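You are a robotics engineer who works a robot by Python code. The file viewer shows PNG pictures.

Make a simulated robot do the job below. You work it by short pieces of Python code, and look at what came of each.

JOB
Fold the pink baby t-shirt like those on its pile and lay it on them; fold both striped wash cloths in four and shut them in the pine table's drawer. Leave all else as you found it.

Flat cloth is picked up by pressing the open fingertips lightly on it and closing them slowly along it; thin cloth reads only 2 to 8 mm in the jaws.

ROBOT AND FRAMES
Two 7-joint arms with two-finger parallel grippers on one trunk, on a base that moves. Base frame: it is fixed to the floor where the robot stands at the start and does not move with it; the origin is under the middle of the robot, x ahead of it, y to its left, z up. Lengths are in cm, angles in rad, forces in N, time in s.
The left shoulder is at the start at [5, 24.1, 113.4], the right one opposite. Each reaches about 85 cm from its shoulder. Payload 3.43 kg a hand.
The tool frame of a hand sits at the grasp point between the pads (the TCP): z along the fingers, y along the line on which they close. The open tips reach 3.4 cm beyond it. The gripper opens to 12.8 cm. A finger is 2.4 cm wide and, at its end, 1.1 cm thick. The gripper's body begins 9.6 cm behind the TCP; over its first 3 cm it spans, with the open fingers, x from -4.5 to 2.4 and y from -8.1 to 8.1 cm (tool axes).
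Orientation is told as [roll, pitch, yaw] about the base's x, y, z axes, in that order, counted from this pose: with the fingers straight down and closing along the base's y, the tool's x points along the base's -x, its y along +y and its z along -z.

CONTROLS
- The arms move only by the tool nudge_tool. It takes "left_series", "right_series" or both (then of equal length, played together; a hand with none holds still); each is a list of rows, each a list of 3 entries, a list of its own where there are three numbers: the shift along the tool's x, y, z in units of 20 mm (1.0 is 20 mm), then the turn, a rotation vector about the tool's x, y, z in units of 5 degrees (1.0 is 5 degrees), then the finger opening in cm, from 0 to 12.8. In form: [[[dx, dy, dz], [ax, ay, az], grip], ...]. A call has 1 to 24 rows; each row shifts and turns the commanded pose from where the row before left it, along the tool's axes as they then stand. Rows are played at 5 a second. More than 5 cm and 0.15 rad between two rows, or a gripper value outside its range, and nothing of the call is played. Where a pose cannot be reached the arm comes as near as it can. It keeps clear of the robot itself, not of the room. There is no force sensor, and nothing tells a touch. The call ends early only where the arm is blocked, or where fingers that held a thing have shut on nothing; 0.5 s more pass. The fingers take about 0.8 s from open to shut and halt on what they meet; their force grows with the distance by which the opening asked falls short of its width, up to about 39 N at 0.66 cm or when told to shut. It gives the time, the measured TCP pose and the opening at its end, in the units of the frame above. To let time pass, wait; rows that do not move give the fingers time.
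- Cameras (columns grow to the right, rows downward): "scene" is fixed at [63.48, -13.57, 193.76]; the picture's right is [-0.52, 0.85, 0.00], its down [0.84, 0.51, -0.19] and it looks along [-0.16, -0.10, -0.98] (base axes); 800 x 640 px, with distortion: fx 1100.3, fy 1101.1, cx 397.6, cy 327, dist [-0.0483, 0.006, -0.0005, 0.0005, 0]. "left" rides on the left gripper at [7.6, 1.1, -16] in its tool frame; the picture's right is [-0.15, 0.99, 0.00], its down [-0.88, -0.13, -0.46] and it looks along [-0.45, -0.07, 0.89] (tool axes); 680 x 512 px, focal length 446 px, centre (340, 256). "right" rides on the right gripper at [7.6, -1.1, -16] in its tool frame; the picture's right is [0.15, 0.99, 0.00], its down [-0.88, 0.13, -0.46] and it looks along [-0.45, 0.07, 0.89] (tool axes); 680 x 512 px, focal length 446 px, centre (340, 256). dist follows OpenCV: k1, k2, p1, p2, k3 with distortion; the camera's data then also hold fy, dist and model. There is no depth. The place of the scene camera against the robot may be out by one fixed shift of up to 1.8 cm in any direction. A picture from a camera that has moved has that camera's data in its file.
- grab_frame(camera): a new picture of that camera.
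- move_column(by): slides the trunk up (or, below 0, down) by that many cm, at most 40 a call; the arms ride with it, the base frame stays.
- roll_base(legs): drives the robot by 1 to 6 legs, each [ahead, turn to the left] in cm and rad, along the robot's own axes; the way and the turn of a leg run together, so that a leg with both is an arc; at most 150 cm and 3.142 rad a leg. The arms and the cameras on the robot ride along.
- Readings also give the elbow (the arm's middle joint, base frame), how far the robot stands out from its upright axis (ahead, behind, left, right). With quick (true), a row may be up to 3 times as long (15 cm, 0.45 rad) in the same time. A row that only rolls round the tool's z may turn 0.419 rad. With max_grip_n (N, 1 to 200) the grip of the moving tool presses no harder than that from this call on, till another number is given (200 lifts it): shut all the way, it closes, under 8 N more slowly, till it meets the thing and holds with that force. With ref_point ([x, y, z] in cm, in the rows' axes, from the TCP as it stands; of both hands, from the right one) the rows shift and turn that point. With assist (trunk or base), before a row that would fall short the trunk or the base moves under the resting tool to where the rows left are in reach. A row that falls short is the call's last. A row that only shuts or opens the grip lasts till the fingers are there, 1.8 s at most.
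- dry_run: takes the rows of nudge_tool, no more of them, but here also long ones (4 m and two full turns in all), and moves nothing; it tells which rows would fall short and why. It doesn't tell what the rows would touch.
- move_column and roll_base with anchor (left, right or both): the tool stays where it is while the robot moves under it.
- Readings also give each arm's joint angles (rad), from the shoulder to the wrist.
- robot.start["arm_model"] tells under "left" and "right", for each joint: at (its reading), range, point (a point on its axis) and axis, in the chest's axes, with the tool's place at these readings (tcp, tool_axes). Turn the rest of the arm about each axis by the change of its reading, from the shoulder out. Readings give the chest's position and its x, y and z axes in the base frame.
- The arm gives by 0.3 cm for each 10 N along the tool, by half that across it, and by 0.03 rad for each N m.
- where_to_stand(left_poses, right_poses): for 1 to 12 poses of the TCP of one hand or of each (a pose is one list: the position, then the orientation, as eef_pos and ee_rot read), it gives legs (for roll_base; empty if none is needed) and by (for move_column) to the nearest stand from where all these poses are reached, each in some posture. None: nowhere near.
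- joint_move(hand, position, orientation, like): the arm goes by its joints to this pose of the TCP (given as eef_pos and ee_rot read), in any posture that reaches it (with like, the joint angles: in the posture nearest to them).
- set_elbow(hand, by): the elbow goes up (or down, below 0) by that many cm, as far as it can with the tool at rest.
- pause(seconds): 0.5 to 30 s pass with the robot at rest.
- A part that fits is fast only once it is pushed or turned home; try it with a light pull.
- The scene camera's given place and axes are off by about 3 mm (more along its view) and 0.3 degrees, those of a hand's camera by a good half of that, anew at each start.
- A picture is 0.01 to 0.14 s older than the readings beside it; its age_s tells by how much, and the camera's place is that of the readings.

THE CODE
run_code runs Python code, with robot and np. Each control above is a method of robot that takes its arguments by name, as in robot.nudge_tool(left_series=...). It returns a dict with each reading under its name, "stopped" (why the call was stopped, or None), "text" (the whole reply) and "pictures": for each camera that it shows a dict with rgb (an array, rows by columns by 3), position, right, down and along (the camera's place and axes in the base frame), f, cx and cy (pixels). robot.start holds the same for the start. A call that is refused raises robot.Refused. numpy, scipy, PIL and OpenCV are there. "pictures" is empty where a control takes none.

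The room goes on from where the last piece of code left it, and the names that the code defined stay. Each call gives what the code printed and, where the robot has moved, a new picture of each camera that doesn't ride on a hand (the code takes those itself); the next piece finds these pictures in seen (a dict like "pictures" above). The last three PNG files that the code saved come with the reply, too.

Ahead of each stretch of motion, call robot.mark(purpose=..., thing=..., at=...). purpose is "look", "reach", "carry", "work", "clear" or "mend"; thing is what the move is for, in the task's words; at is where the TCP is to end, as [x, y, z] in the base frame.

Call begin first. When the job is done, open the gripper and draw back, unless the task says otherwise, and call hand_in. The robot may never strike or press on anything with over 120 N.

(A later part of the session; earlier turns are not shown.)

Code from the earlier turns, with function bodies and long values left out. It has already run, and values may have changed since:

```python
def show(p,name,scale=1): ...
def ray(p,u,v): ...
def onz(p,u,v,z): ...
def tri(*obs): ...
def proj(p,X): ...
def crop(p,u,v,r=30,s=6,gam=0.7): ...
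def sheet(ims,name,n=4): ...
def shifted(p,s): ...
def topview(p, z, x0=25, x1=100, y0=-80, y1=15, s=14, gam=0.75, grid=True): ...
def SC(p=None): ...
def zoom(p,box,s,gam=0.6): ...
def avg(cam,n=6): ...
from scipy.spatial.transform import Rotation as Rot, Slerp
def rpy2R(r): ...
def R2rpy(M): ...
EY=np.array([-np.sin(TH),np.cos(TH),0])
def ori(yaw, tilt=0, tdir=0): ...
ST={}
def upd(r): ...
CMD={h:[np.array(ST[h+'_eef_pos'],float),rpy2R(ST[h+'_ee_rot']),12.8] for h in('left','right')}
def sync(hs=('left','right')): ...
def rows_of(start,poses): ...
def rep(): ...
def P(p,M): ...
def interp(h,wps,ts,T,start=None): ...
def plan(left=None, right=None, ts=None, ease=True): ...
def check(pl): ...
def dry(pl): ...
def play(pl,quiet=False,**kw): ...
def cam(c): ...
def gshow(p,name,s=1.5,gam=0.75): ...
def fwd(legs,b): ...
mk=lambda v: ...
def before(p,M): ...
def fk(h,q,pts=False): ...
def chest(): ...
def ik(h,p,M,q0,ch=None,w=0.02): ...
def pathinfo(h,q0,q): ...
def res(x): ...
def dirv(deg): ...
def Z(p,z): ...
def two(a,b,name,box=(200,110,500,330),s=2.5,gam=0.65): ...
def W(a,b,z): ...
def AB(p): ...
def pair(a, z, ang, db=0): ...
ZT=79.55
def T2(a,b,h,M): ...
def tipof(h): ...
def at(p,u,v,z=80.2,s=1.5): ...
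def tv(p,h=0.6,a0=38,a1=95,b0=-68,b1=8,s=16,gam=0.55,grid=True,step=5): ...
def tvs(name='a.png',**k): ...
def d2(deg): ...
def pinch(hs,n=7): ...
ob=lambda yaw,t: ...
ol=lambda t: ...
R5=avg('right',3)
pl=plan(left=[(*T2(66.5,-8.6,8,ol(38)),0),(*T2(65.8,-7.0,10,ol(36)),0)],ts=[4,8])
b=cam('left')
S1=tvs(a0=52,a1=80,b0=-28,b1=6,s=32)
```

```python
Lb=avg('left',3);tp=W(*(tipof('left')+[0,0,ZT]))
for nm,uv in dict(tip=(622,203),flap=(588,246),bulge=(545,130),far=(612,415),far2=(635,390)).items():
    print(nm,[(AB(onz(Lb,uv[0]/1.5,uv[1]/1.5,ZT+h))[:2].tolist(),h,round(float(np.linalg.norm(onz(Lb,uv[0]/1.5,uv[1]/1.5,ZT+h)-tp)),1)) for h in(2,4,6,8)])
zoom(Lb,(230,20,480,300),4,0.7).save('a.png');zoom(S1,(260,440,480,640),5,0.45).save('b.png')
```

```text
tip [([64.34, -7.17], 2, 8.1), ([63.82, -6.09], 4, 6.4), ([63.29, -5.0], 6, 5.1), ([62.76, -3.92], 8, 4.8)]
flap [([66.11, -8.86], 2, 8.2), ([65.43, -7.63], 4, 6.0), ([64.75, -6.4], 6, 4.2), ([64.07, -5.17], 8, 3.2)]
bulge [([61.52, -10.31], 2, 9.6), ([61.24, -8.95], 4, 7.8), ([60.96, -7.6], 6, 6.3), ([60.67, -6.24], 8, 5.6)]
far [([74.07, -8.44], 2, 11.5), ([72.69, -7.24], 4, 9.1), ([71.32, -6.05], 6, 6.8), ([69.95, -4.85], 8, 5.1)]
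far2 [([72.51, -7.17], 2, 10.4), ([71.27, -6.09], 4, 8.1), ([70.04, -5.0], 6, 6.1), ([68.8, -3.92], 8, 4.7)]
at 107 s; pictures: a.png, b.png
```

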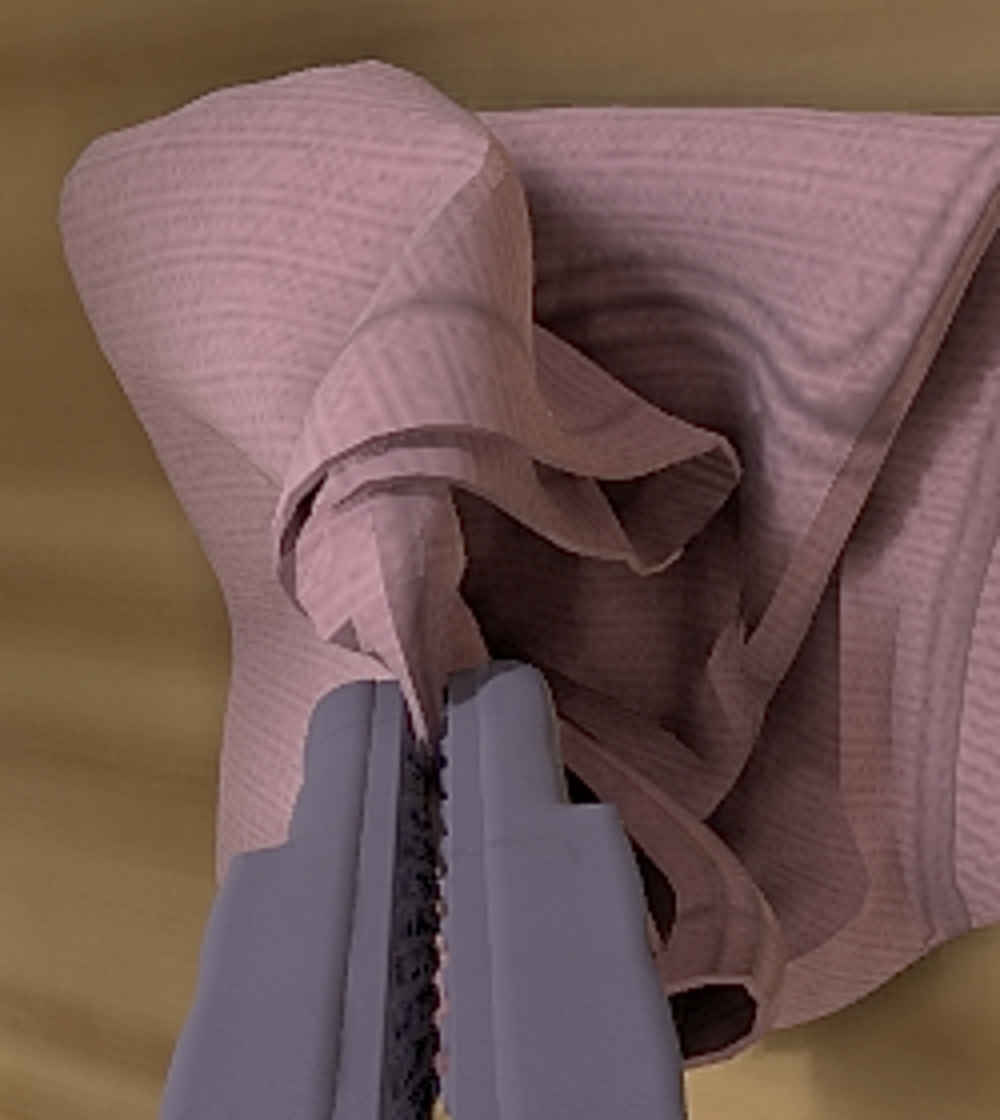

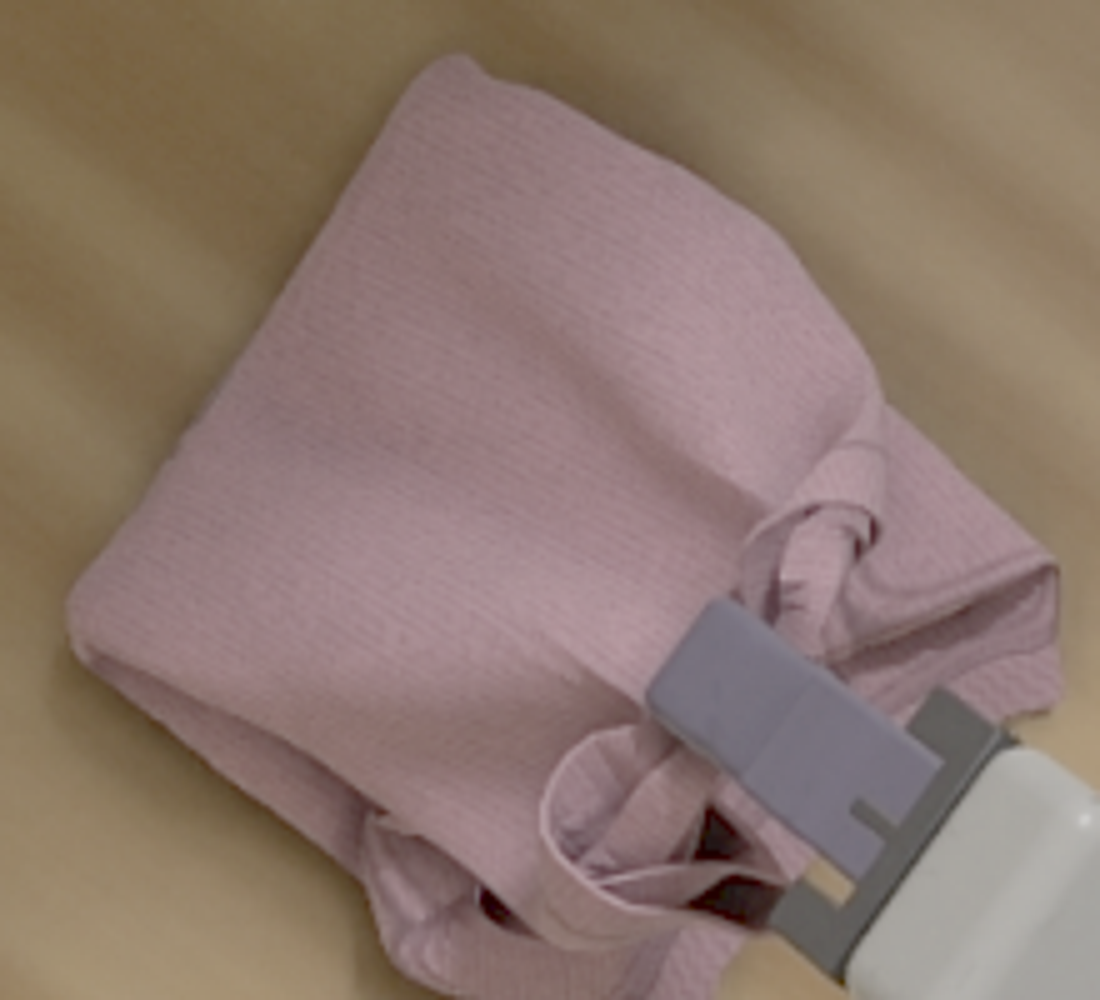

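```python
pl=plan(left=[(*T2(64.8,-4.6,8.3,ol(12)),0),(*T2(65.6,-6.0,6.0,ol(4)),0),(*T2(67.2,-8.8,3.6,ol(0)),0)],ts=[5,9,14])
robot.mark(purpose='mend',thing='pink baby t-shirt (lay the hem corners flat)',at=list(map(float,pl['left'][-1][0])))
check(pl);play(pl);b=cam('left');gshow(b,'l.png');S1=tvs(a0=52,a1=80,b0=-28,b1=6,s=32)
```

```text
left 14 max step 1.1 cm 0.093 rad
left [66.31, -14.23, 86.53] err [ 0.05  0.   -0.02] rot err 0.1 open 0.31 q [1.728, 0.468, -1.904, 1.457, 1.744, -1.328, 0.942] elb [49.4, 9.7, 117.0]
right [47.05, -56.46, 98.9] err [-0.01  0.05 -0.05] rot err 0.1 open 4.84 q [1.963, 1.215, -1.684, 2.138, -1.318, 1.709, -1.855] elb [26.1, -77.6, 117.8]
t 110.2 base [13.69, -23.97, -0.073] chest [13.43, -24.01, 113.16] stopped None
at 111 s; pictures: scene, l.png, a.png
```

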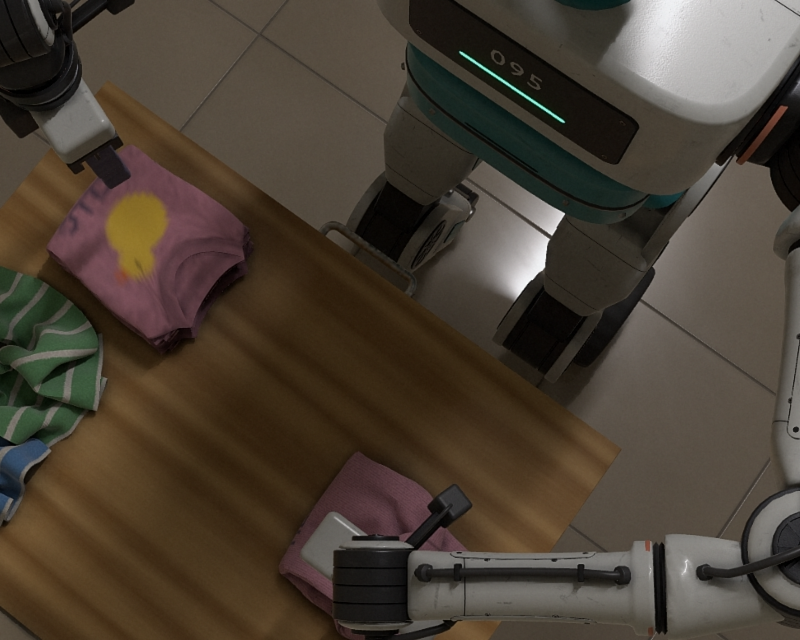

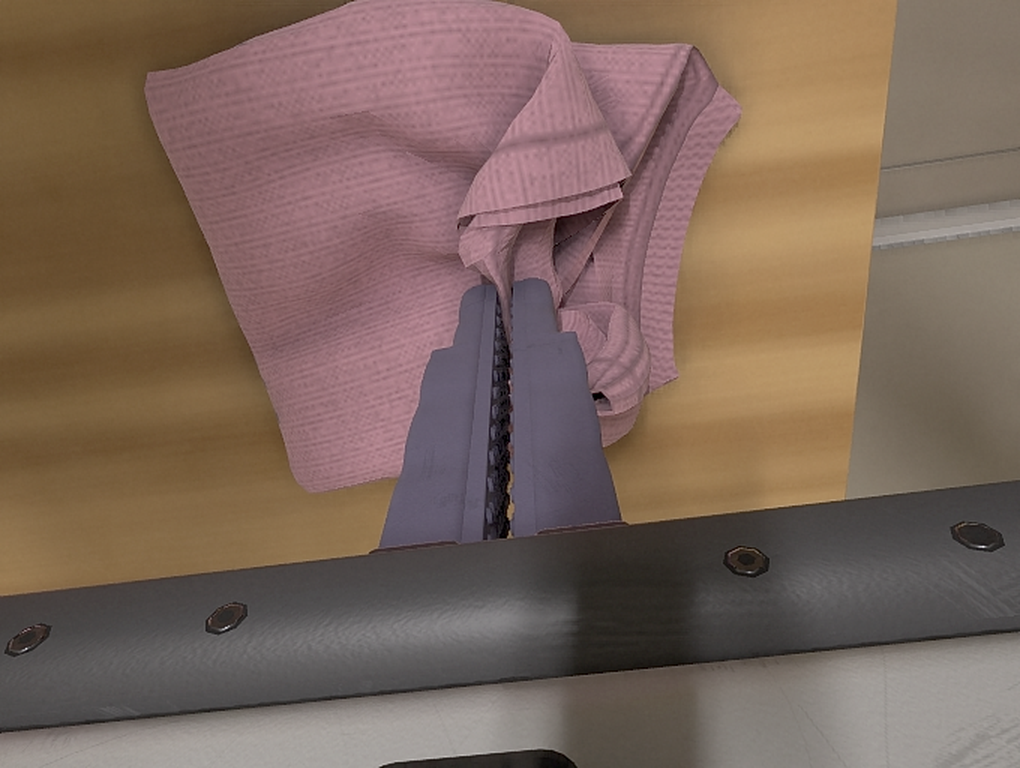

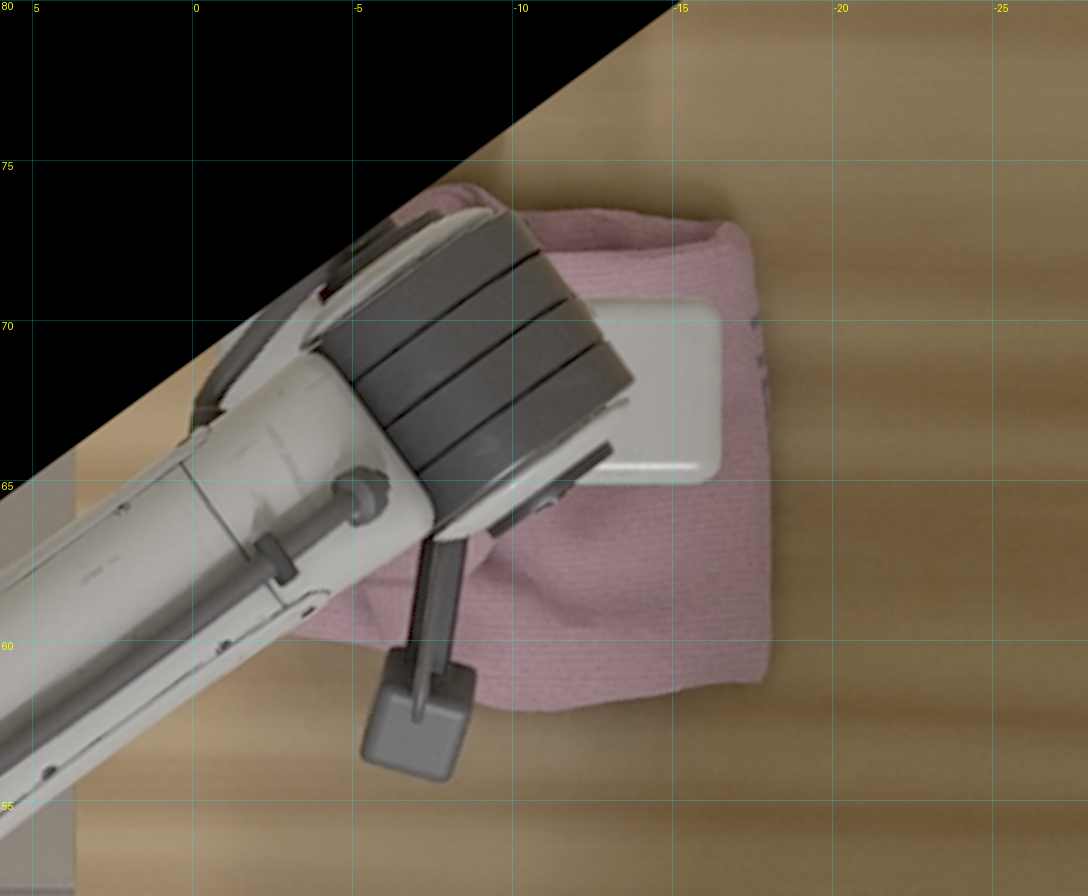

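```python
pl=plan(left=[(*T2(67.2,-6.3,3.7,ol(0)),5.0),(*T2(67.0,-3.5,4.0,ol(0)),5.0),(*T2(66,0,11,ol(12)),5.0)],ts=[7,11,16],ease=False)
robot.mark(purpose='clear',thing='pink baby t-shirt (hem)',at=list(map(float,pl['left'][-1][0])))
check(pl);play(pl);b=cam('left');gshow(b,'l.png');S1=tvs(a0=52,a1=80,b0=-28,b1=6,s=32)
```

```text
left 16 max step 2.3 cm 0.042 rad
left [65.87, -4.66, 93.93] err [ 0.03 -0.    0.05] rot err 0.1 open 4.95 q [1.812, 0.843, -1.798, 1.562, 1.892, -1.395, 0.674] elb [43.4, 19.8, 118.0]
right [47.05, -56.48, 98.88] err [-0.01  0.03 -0.07] rot err 0.1 open 4.84 q [1.963, 1.215, -1.684, 2.138, -1.318, 1.71, -1.855] elb [26.1, -77.6, 117.8]
t 114.3 base [13.69, -23.97, -0.073] chest [13.44, -24.03, 113.13] stopped None
at 114 s; pictures: scene, l.png, a.png
```

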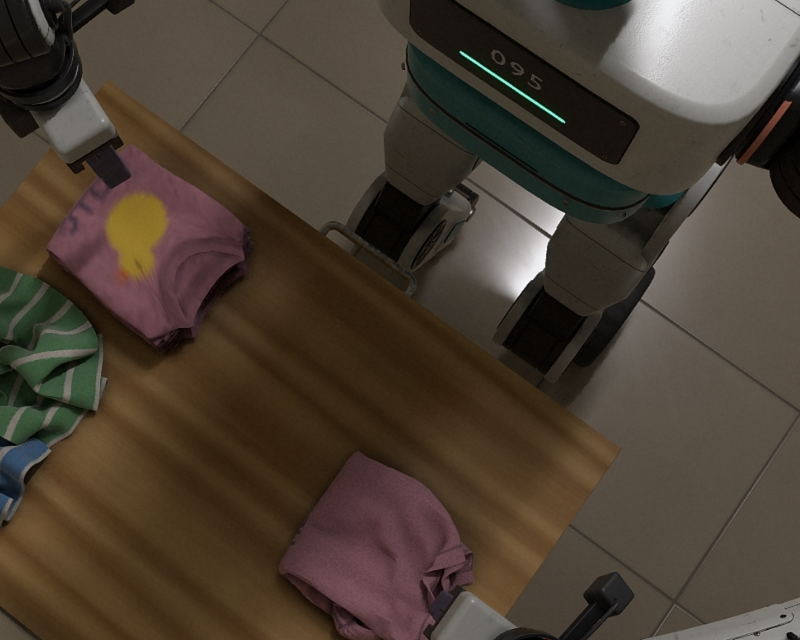

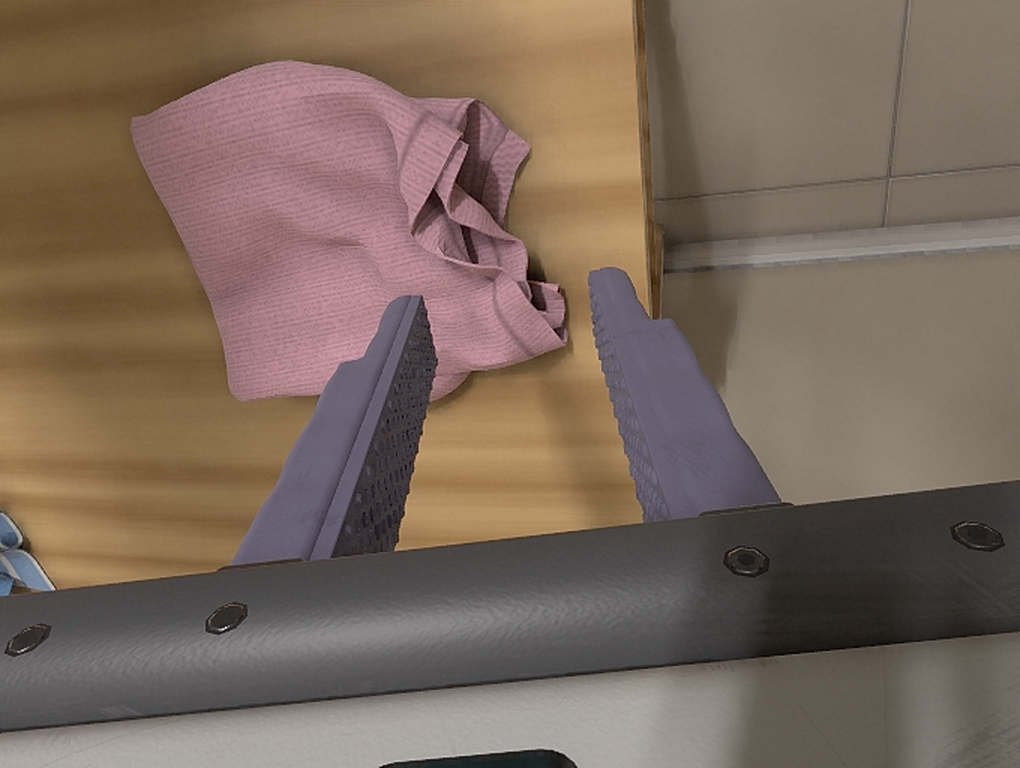

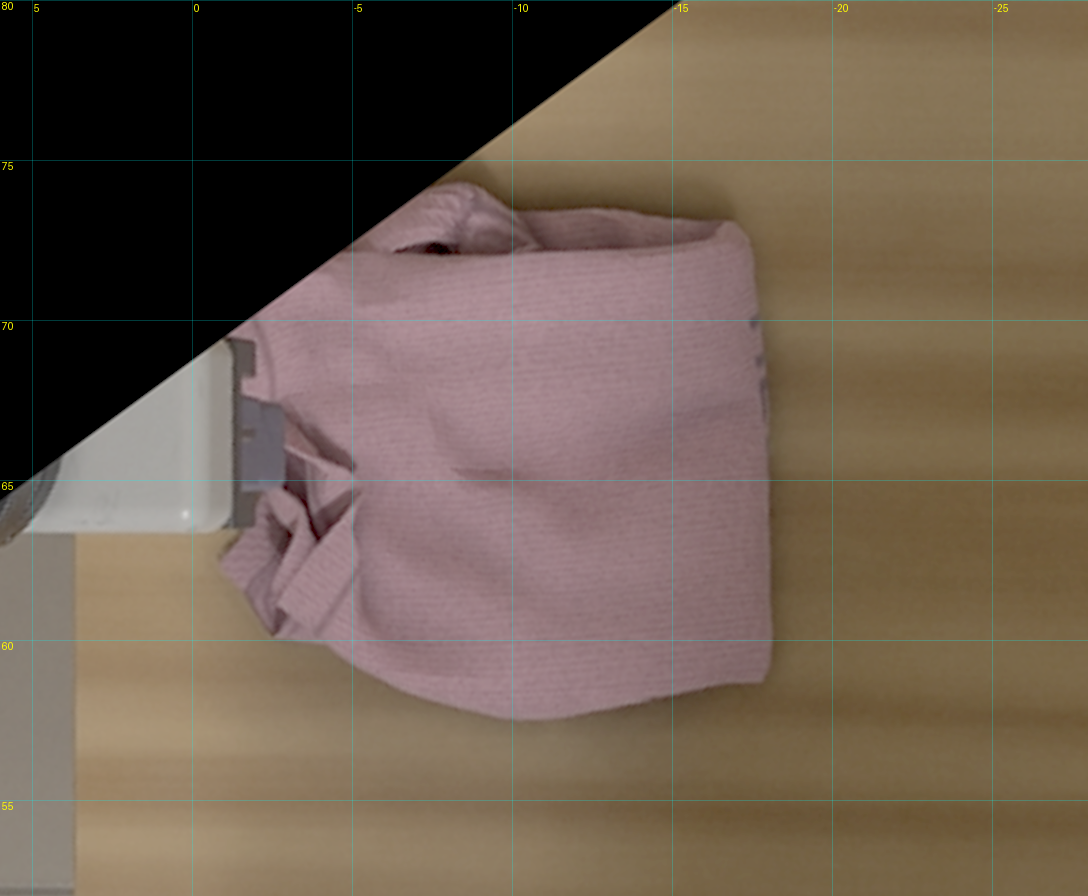

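```python
Mf=ori(0,24,90);OF=5.2
# outer finger's inner face 0.5 short of the fold
bf=-18.5+OF/2*np.cos(np.radians(24));cf=(66.0,bf);print(cf)
pl=plan(right=[(*T2(59,-36,14,ori(-8,10,90)),OF),(*T2(65.5,-19,7,Mf),OF),(*T2(*cf,3.2,Mf),OF)],ts=[8,15,19])
robot.mark(purpose='reach',thing='pink baby t-shirt (folded)',at=list(map(float,T2(*cf,1.6,Mf)[0])))
dry(pl);play(pl);R5=cam('right');gshow(R5,'r.png')
```

```text
(66.0, np.float64(-16.12478181012924))
right 19 max step 3.8 cm 0.048 rad
every row is in reach
left [65.88, -4.65, 93.89] err [0.04 0.01 0.01] rot err 0.1 open 4.95 q [1.813, 0.841, -1.798, 1.56, 1.894, -1.396, 0.674] elb [43.4, 19.7, 117.9]
right [64.3, -22.67, 85.92] err [-0.06  0.14  0.06] rot err 0.3 open 5.15 q [1.492, 0.262, -1.637, 1.363, -1.424, 1.094, -2.089] elb [46.3, -56.9, 110.6]
t 118.3 base [13.69, -23.97, -0.073] chest [13.43, -24.01, 113.08] stopped None
at 118 s; pictures: scene, r.png
```

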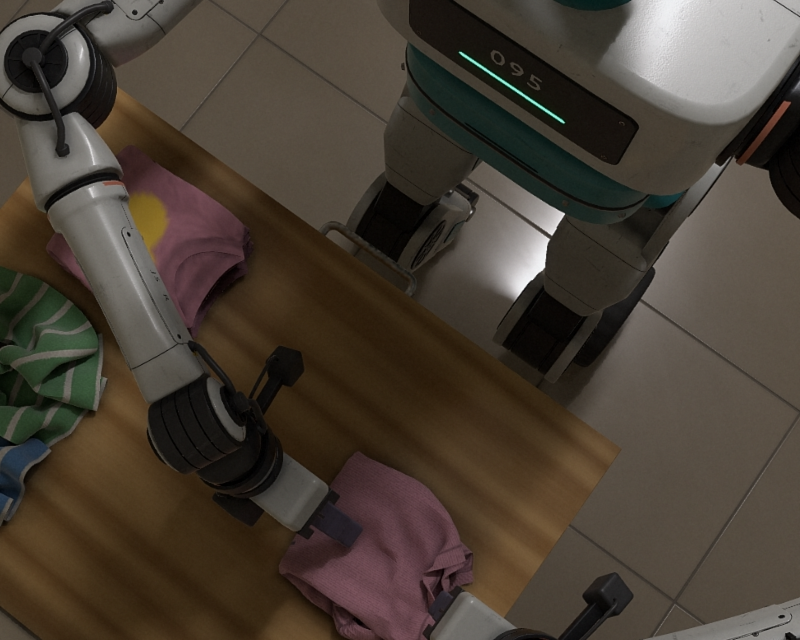

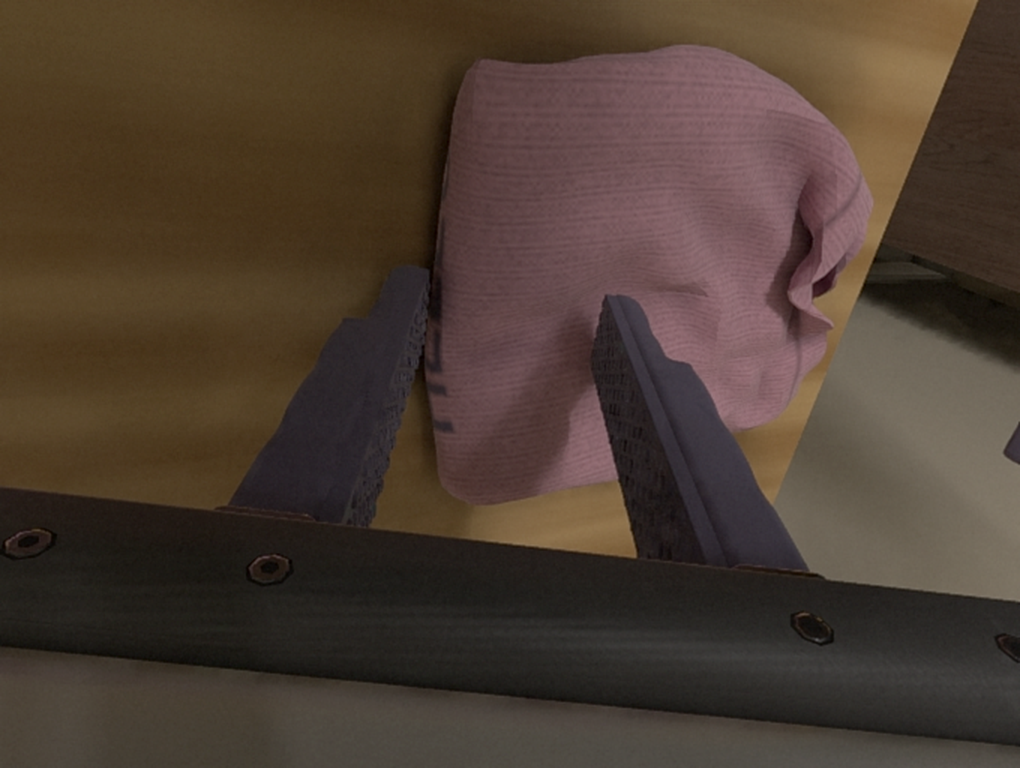

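```python
def roterr(h): return np.degrees(Rot.from_matrix(rpy2R(ST[h+'_ee_rot'])@CMD[h][1].T).as_rotvec()).round(2)
play(plan(right=[(*T2(*cf,1.45,Mf),OF)],ts=[4]));print(roterr('right'),tipof('right'))
a=cam('right');b=cam('left');gshow(a,'r.png');gshow(b,'l.png')
```

```text
left [65.82, -4.66, 93.96] err [-0.02 -0.    0.08] rot err 0.1 open 4.95 q [1.813, 0.841, -1.798, 1.56, 1.894, -1.396, 0.674] elb [43.4, 19.7, 118.0]
right [64.33, -22.75, 84.61] err [-0.03  0.06  0.5 ] rot err 0.4 open 5.15 q [1.47, 0.258, -1.646, 1.353, -1.44, 1.075, -2.1] elb [46.3, -56.8, 109.79]
t 119.3 base [13.69, -23.97, -0.073] chest [13.35, -24.03, 113.1] stopped None
[ 0.15 -0.3  -0.15] [ 65.98 -16.06   1.96]
at 119 s; pictures: scene, r.png, l.png
```

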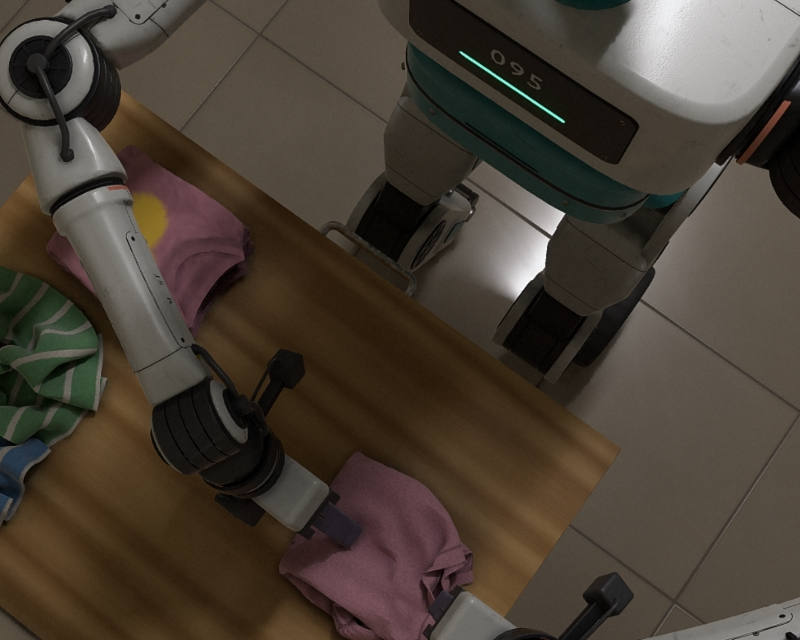

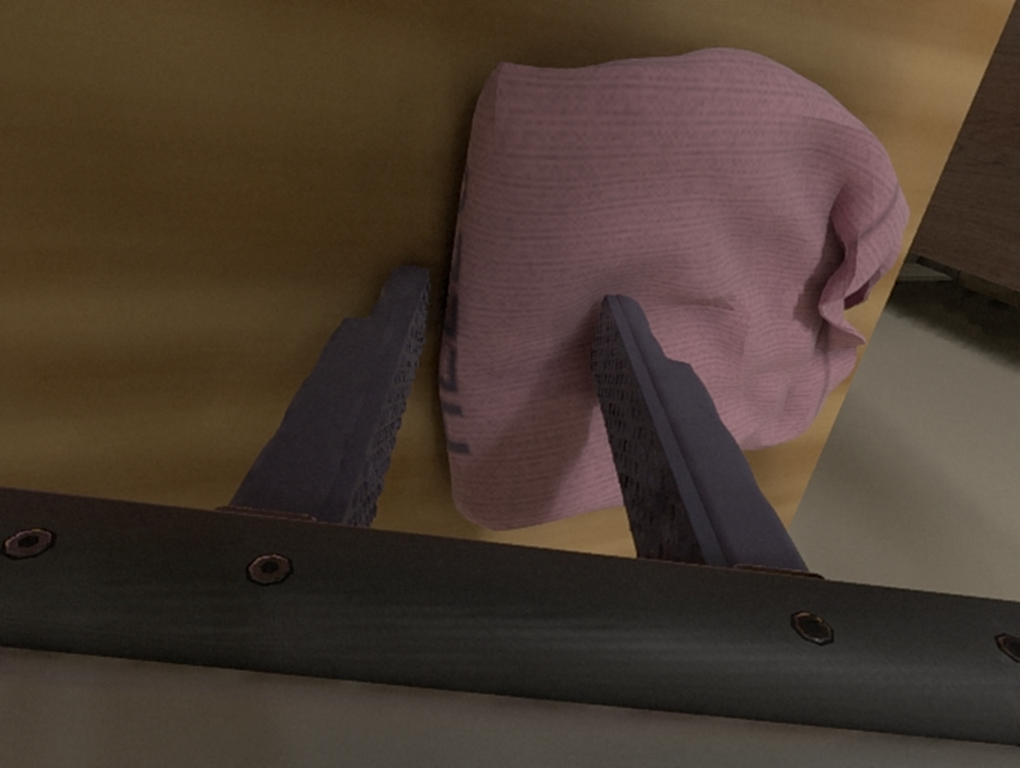

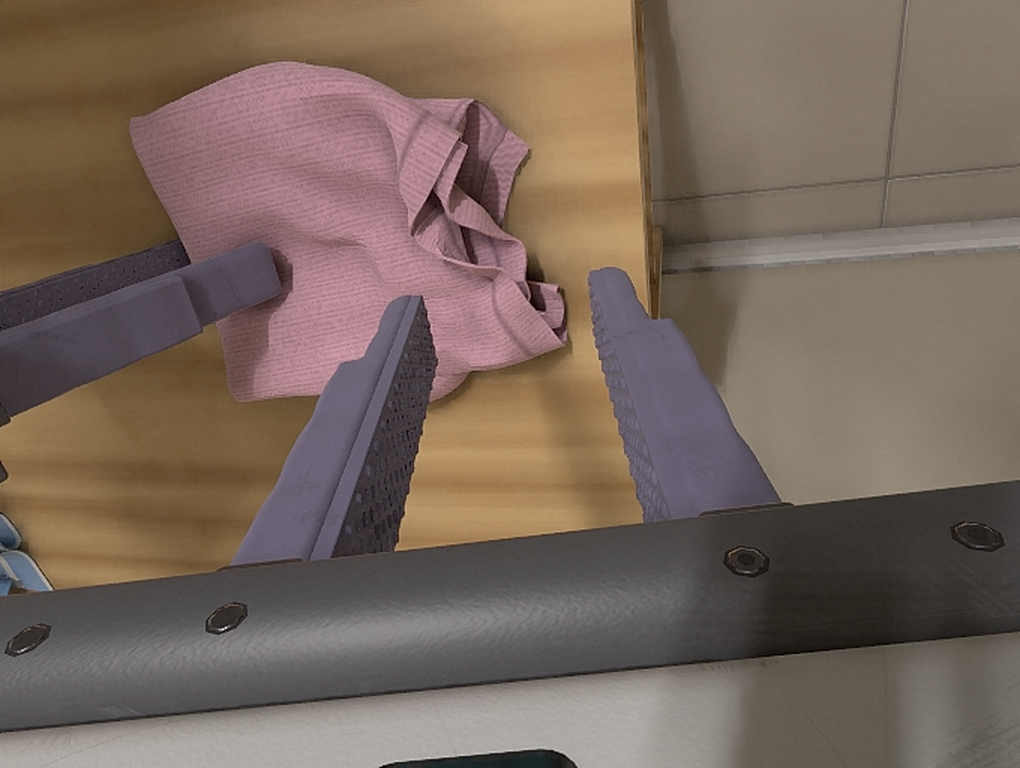

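```python
ZT=80.02   # table height by touch; heights h count from it from here on
def heel(a,b_face,w,t,press=0.1):
    t=np.radians(t);return a,b_face+w/2*np.cos(t),(w/2+1.1)*np.sin(t)-press
def k(w,t,bface,press=0.1): return (*T2(*heel(66.0,bface,w,t,press),ori(0,t,90)),w)
pl=plan(right=[k(5.2,11,-18.4),k(3.0,11,-18.0),k(1.0,10,-17.5,-0.05),(*k(0.6,10,-17.4,-0.15)[:2],0)],ts=[4,9,14,16],ease=False)
check(pl);play(pl)
a=cam('right');b=cam('left');two(a,b,'h.png',box=(60,0,620,380),s=1.5)
```

```text
right 16 max step 0.4 cm 0.057 rad
left [65.83, -4.64, 93.93] err [-0.01  0.02  0.05] rot err 0.1 open 4.95 q [1.819, 0.841, -1.806, 1.562, 1.897, -1.391, 0.672] elb [43.4, 19.7, 118.1]
right [64.34, -22.77, 84.19] err [-0.    0.23  0.43] rot err 0.5 open 0.74 q [1.562, 0.089, -1.754, 1.218, -1.436, 1.229, -2.033] elb [47.4, -51.6, 112.5]
t 127.8 base [13.69, -23.97, -0.073] chest [13.37, -24.0, 113.17] stopped None
at 128 s; pictures: scene, h.png
```

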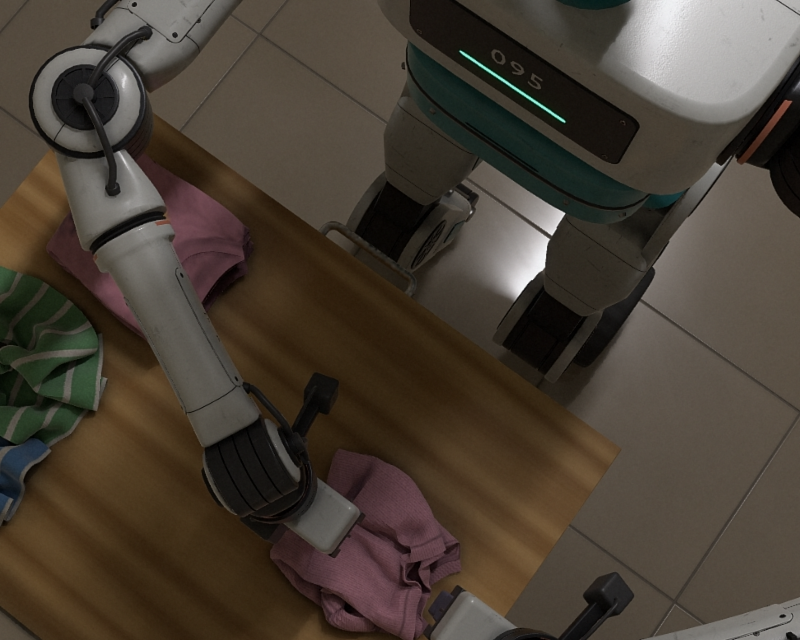

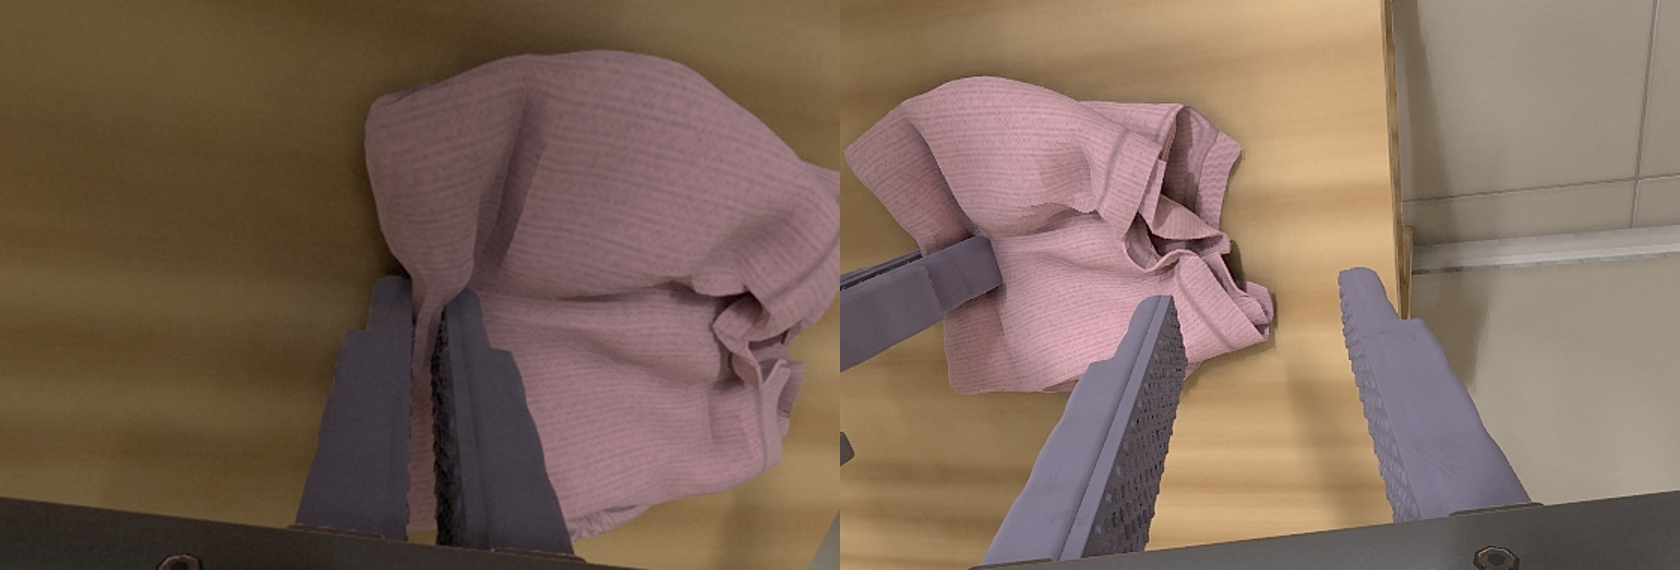

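```python
pl=plan(right=[(*T2(66,-16,6,ori(0,12,90)),0),(*T2(65.5,-16,14,ori(-5,6,90)),0),(*T2(64,-18.5,21,ori(-25,0,90)),0)],ts=[5,10,15])
robot.mark(purpose='carry',thing='pink baby t-shirt (to its pile)',at=list(map(float,T2(54.6,-53,8,ori(-180,35,90))[0])))
dry(pl);play(pl)
a=cam('right');b=cam('left');gshow(a,'r.png');gshow(b,'l.png')
```

```text
right 15 max step 2.1 cm 0.080 rad
every row is in reach
left [65.87, -4.65, 93.9] err [0.03 0.01 0.02] rot err 0.1 open 4.95 q [1.819, 0.841, -1.806, 1.562, 1.897, -1.391, 0.672] elb [43.4, 19.7, 118.1]
right [62.21, -23.6, 104.51] err [-0.08  0.04  0.09] rot err 0.2 open 0.66 q [1.932, -0.009, -1.623, 1.103, -1.222, 1.682, -1.581] elb [45.7, -48.4, 124.0]
t 131.5 base [13.69, -23.97, -0.073] chest [13.42, -24.02, 113.17] stopped None
at 132 s; pictures: scene, r.png, l.png
```

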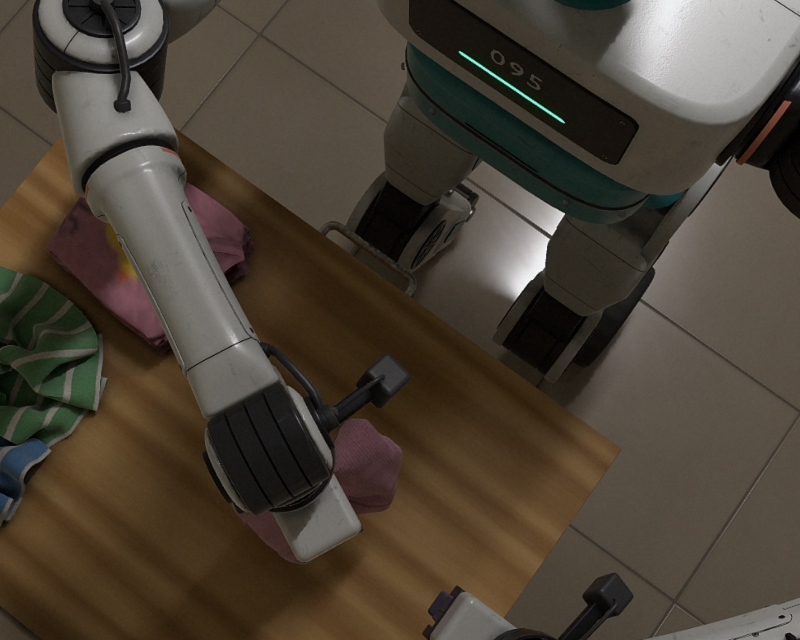

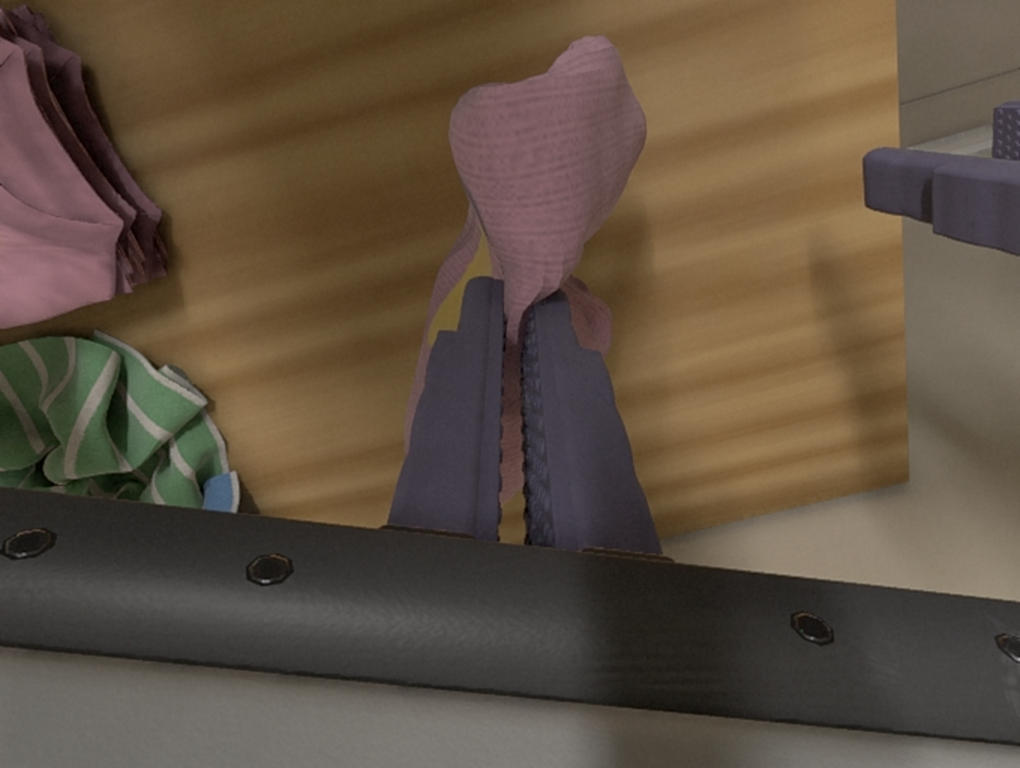

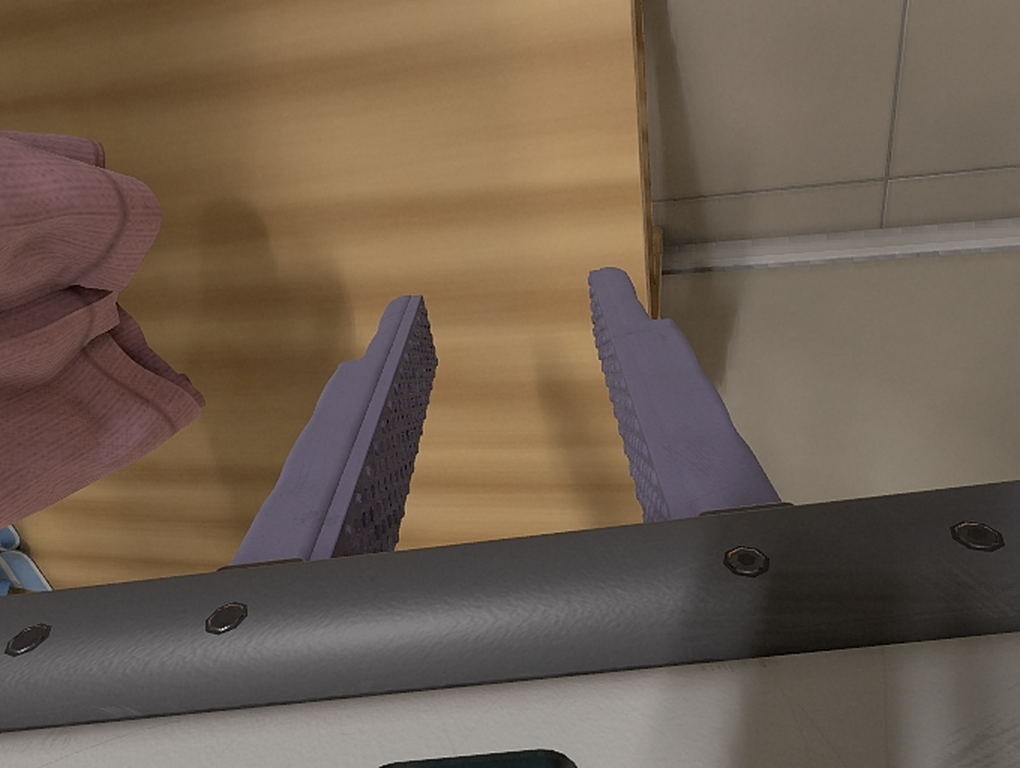

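```python
pl=plan(right=[(*T2(59,-29,24.5,ori(-100)),0),(*T2(54.8,-37,24.5,ori(-180)),0)],
        left=[(*T2(60,-2,16,ori(-45,20,-90)),4.4),(*T2(55,-12,17,ori(-90,30,-90)),4.4)],ts=[12,24])
dry(pl);play(pl)
a=cam('right');b=cam('left');gshow(a,'r.png');gshow(b,'l.png')
```

```text
left 24 max step 1.0 cm 0.080 rad
right 24 max step 1.1 cm 0.139 rad
every row is in reach
left [53.96, -14.78, 99.94] err [-0.02 -0.05 -0.02] rot err 0.1 open 4.37 q [1.751, 0.993, -1.541, 2.033, 2.007, -1.234, -0.555] elb [40.4, 23.0, 116.5]
right [51.53, -41.33, 107.9] err [-0.08 -0.   -0.02] rot err 0.2 open 0.62 q [2.375, 0.602, -1.965, 1.838, -0.922, 1.522, 1.089] elb [34.3, -65.9, 131.8]
t 137.9 base [13.69, -23.96, -0.073] chest [13.41, -24.01, 113.16] stopped None
at 138 s; pictures: scene, r.png, l.png
```

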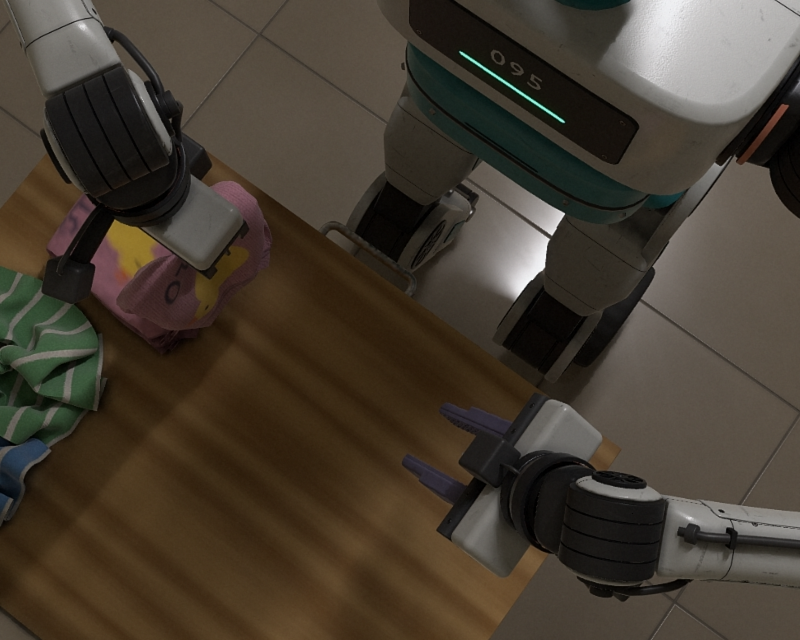

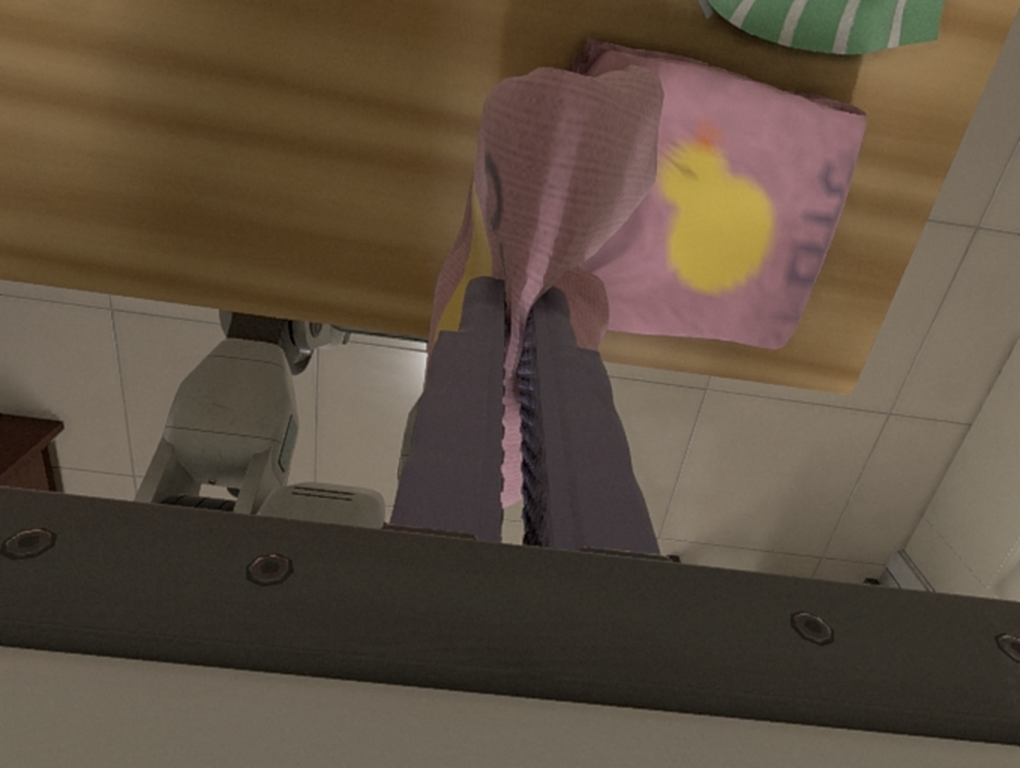

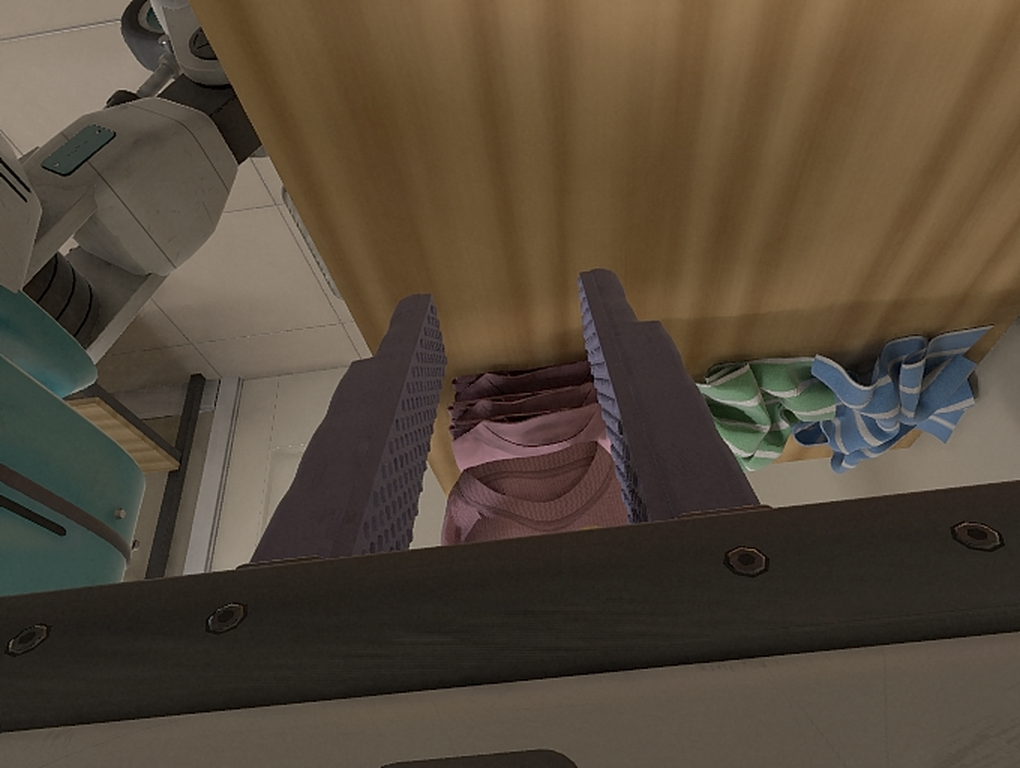

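```python
Lb=avg('left',4);S1=SC(avg('scene',4));Rb=cam('right')
zoom(Lb,(270,230,450,380),6,0.55).save('a.png');zoom(S1,(80,150,300,370),5,0.55).save('b.png')
def onb(p,u,v,b):
    o,d=ray(p,u,v);return AB(o+d*(b-o@EY)/(d@EY))-[0,0,ZT]
for uv in[(310,314),(400,294),(297,345),(350,352)]:
    print(uv,[onb(Lb,*uv,b).round(1).tolist() for b in(-35,-37,-39)])
print(tipof('right'))
```

```text
(310, 314) [[49.6, -35.0, 10.7], [49.2, -37.0, 9.7], [48.9, -39.0, 8.7]]
(400, 294) [[58.6, -35.0, 9.7], [58.7, -37.0, 8.7], [58.8, -39.0, 7.7]]
(297, 345) [[48.2, -35.0, 13.7], [47.8, -37.0, 12.9], [47.4, -39.0, 12.1]]
(350, 352) [[53.2, -35.0, 15.0], [53.0, -37.0, 14.3], [52.9, -39.0, 13.5]]
[ 54.71 -37.01  24.48]
at 141 s; pictures: a.png, b.png
```

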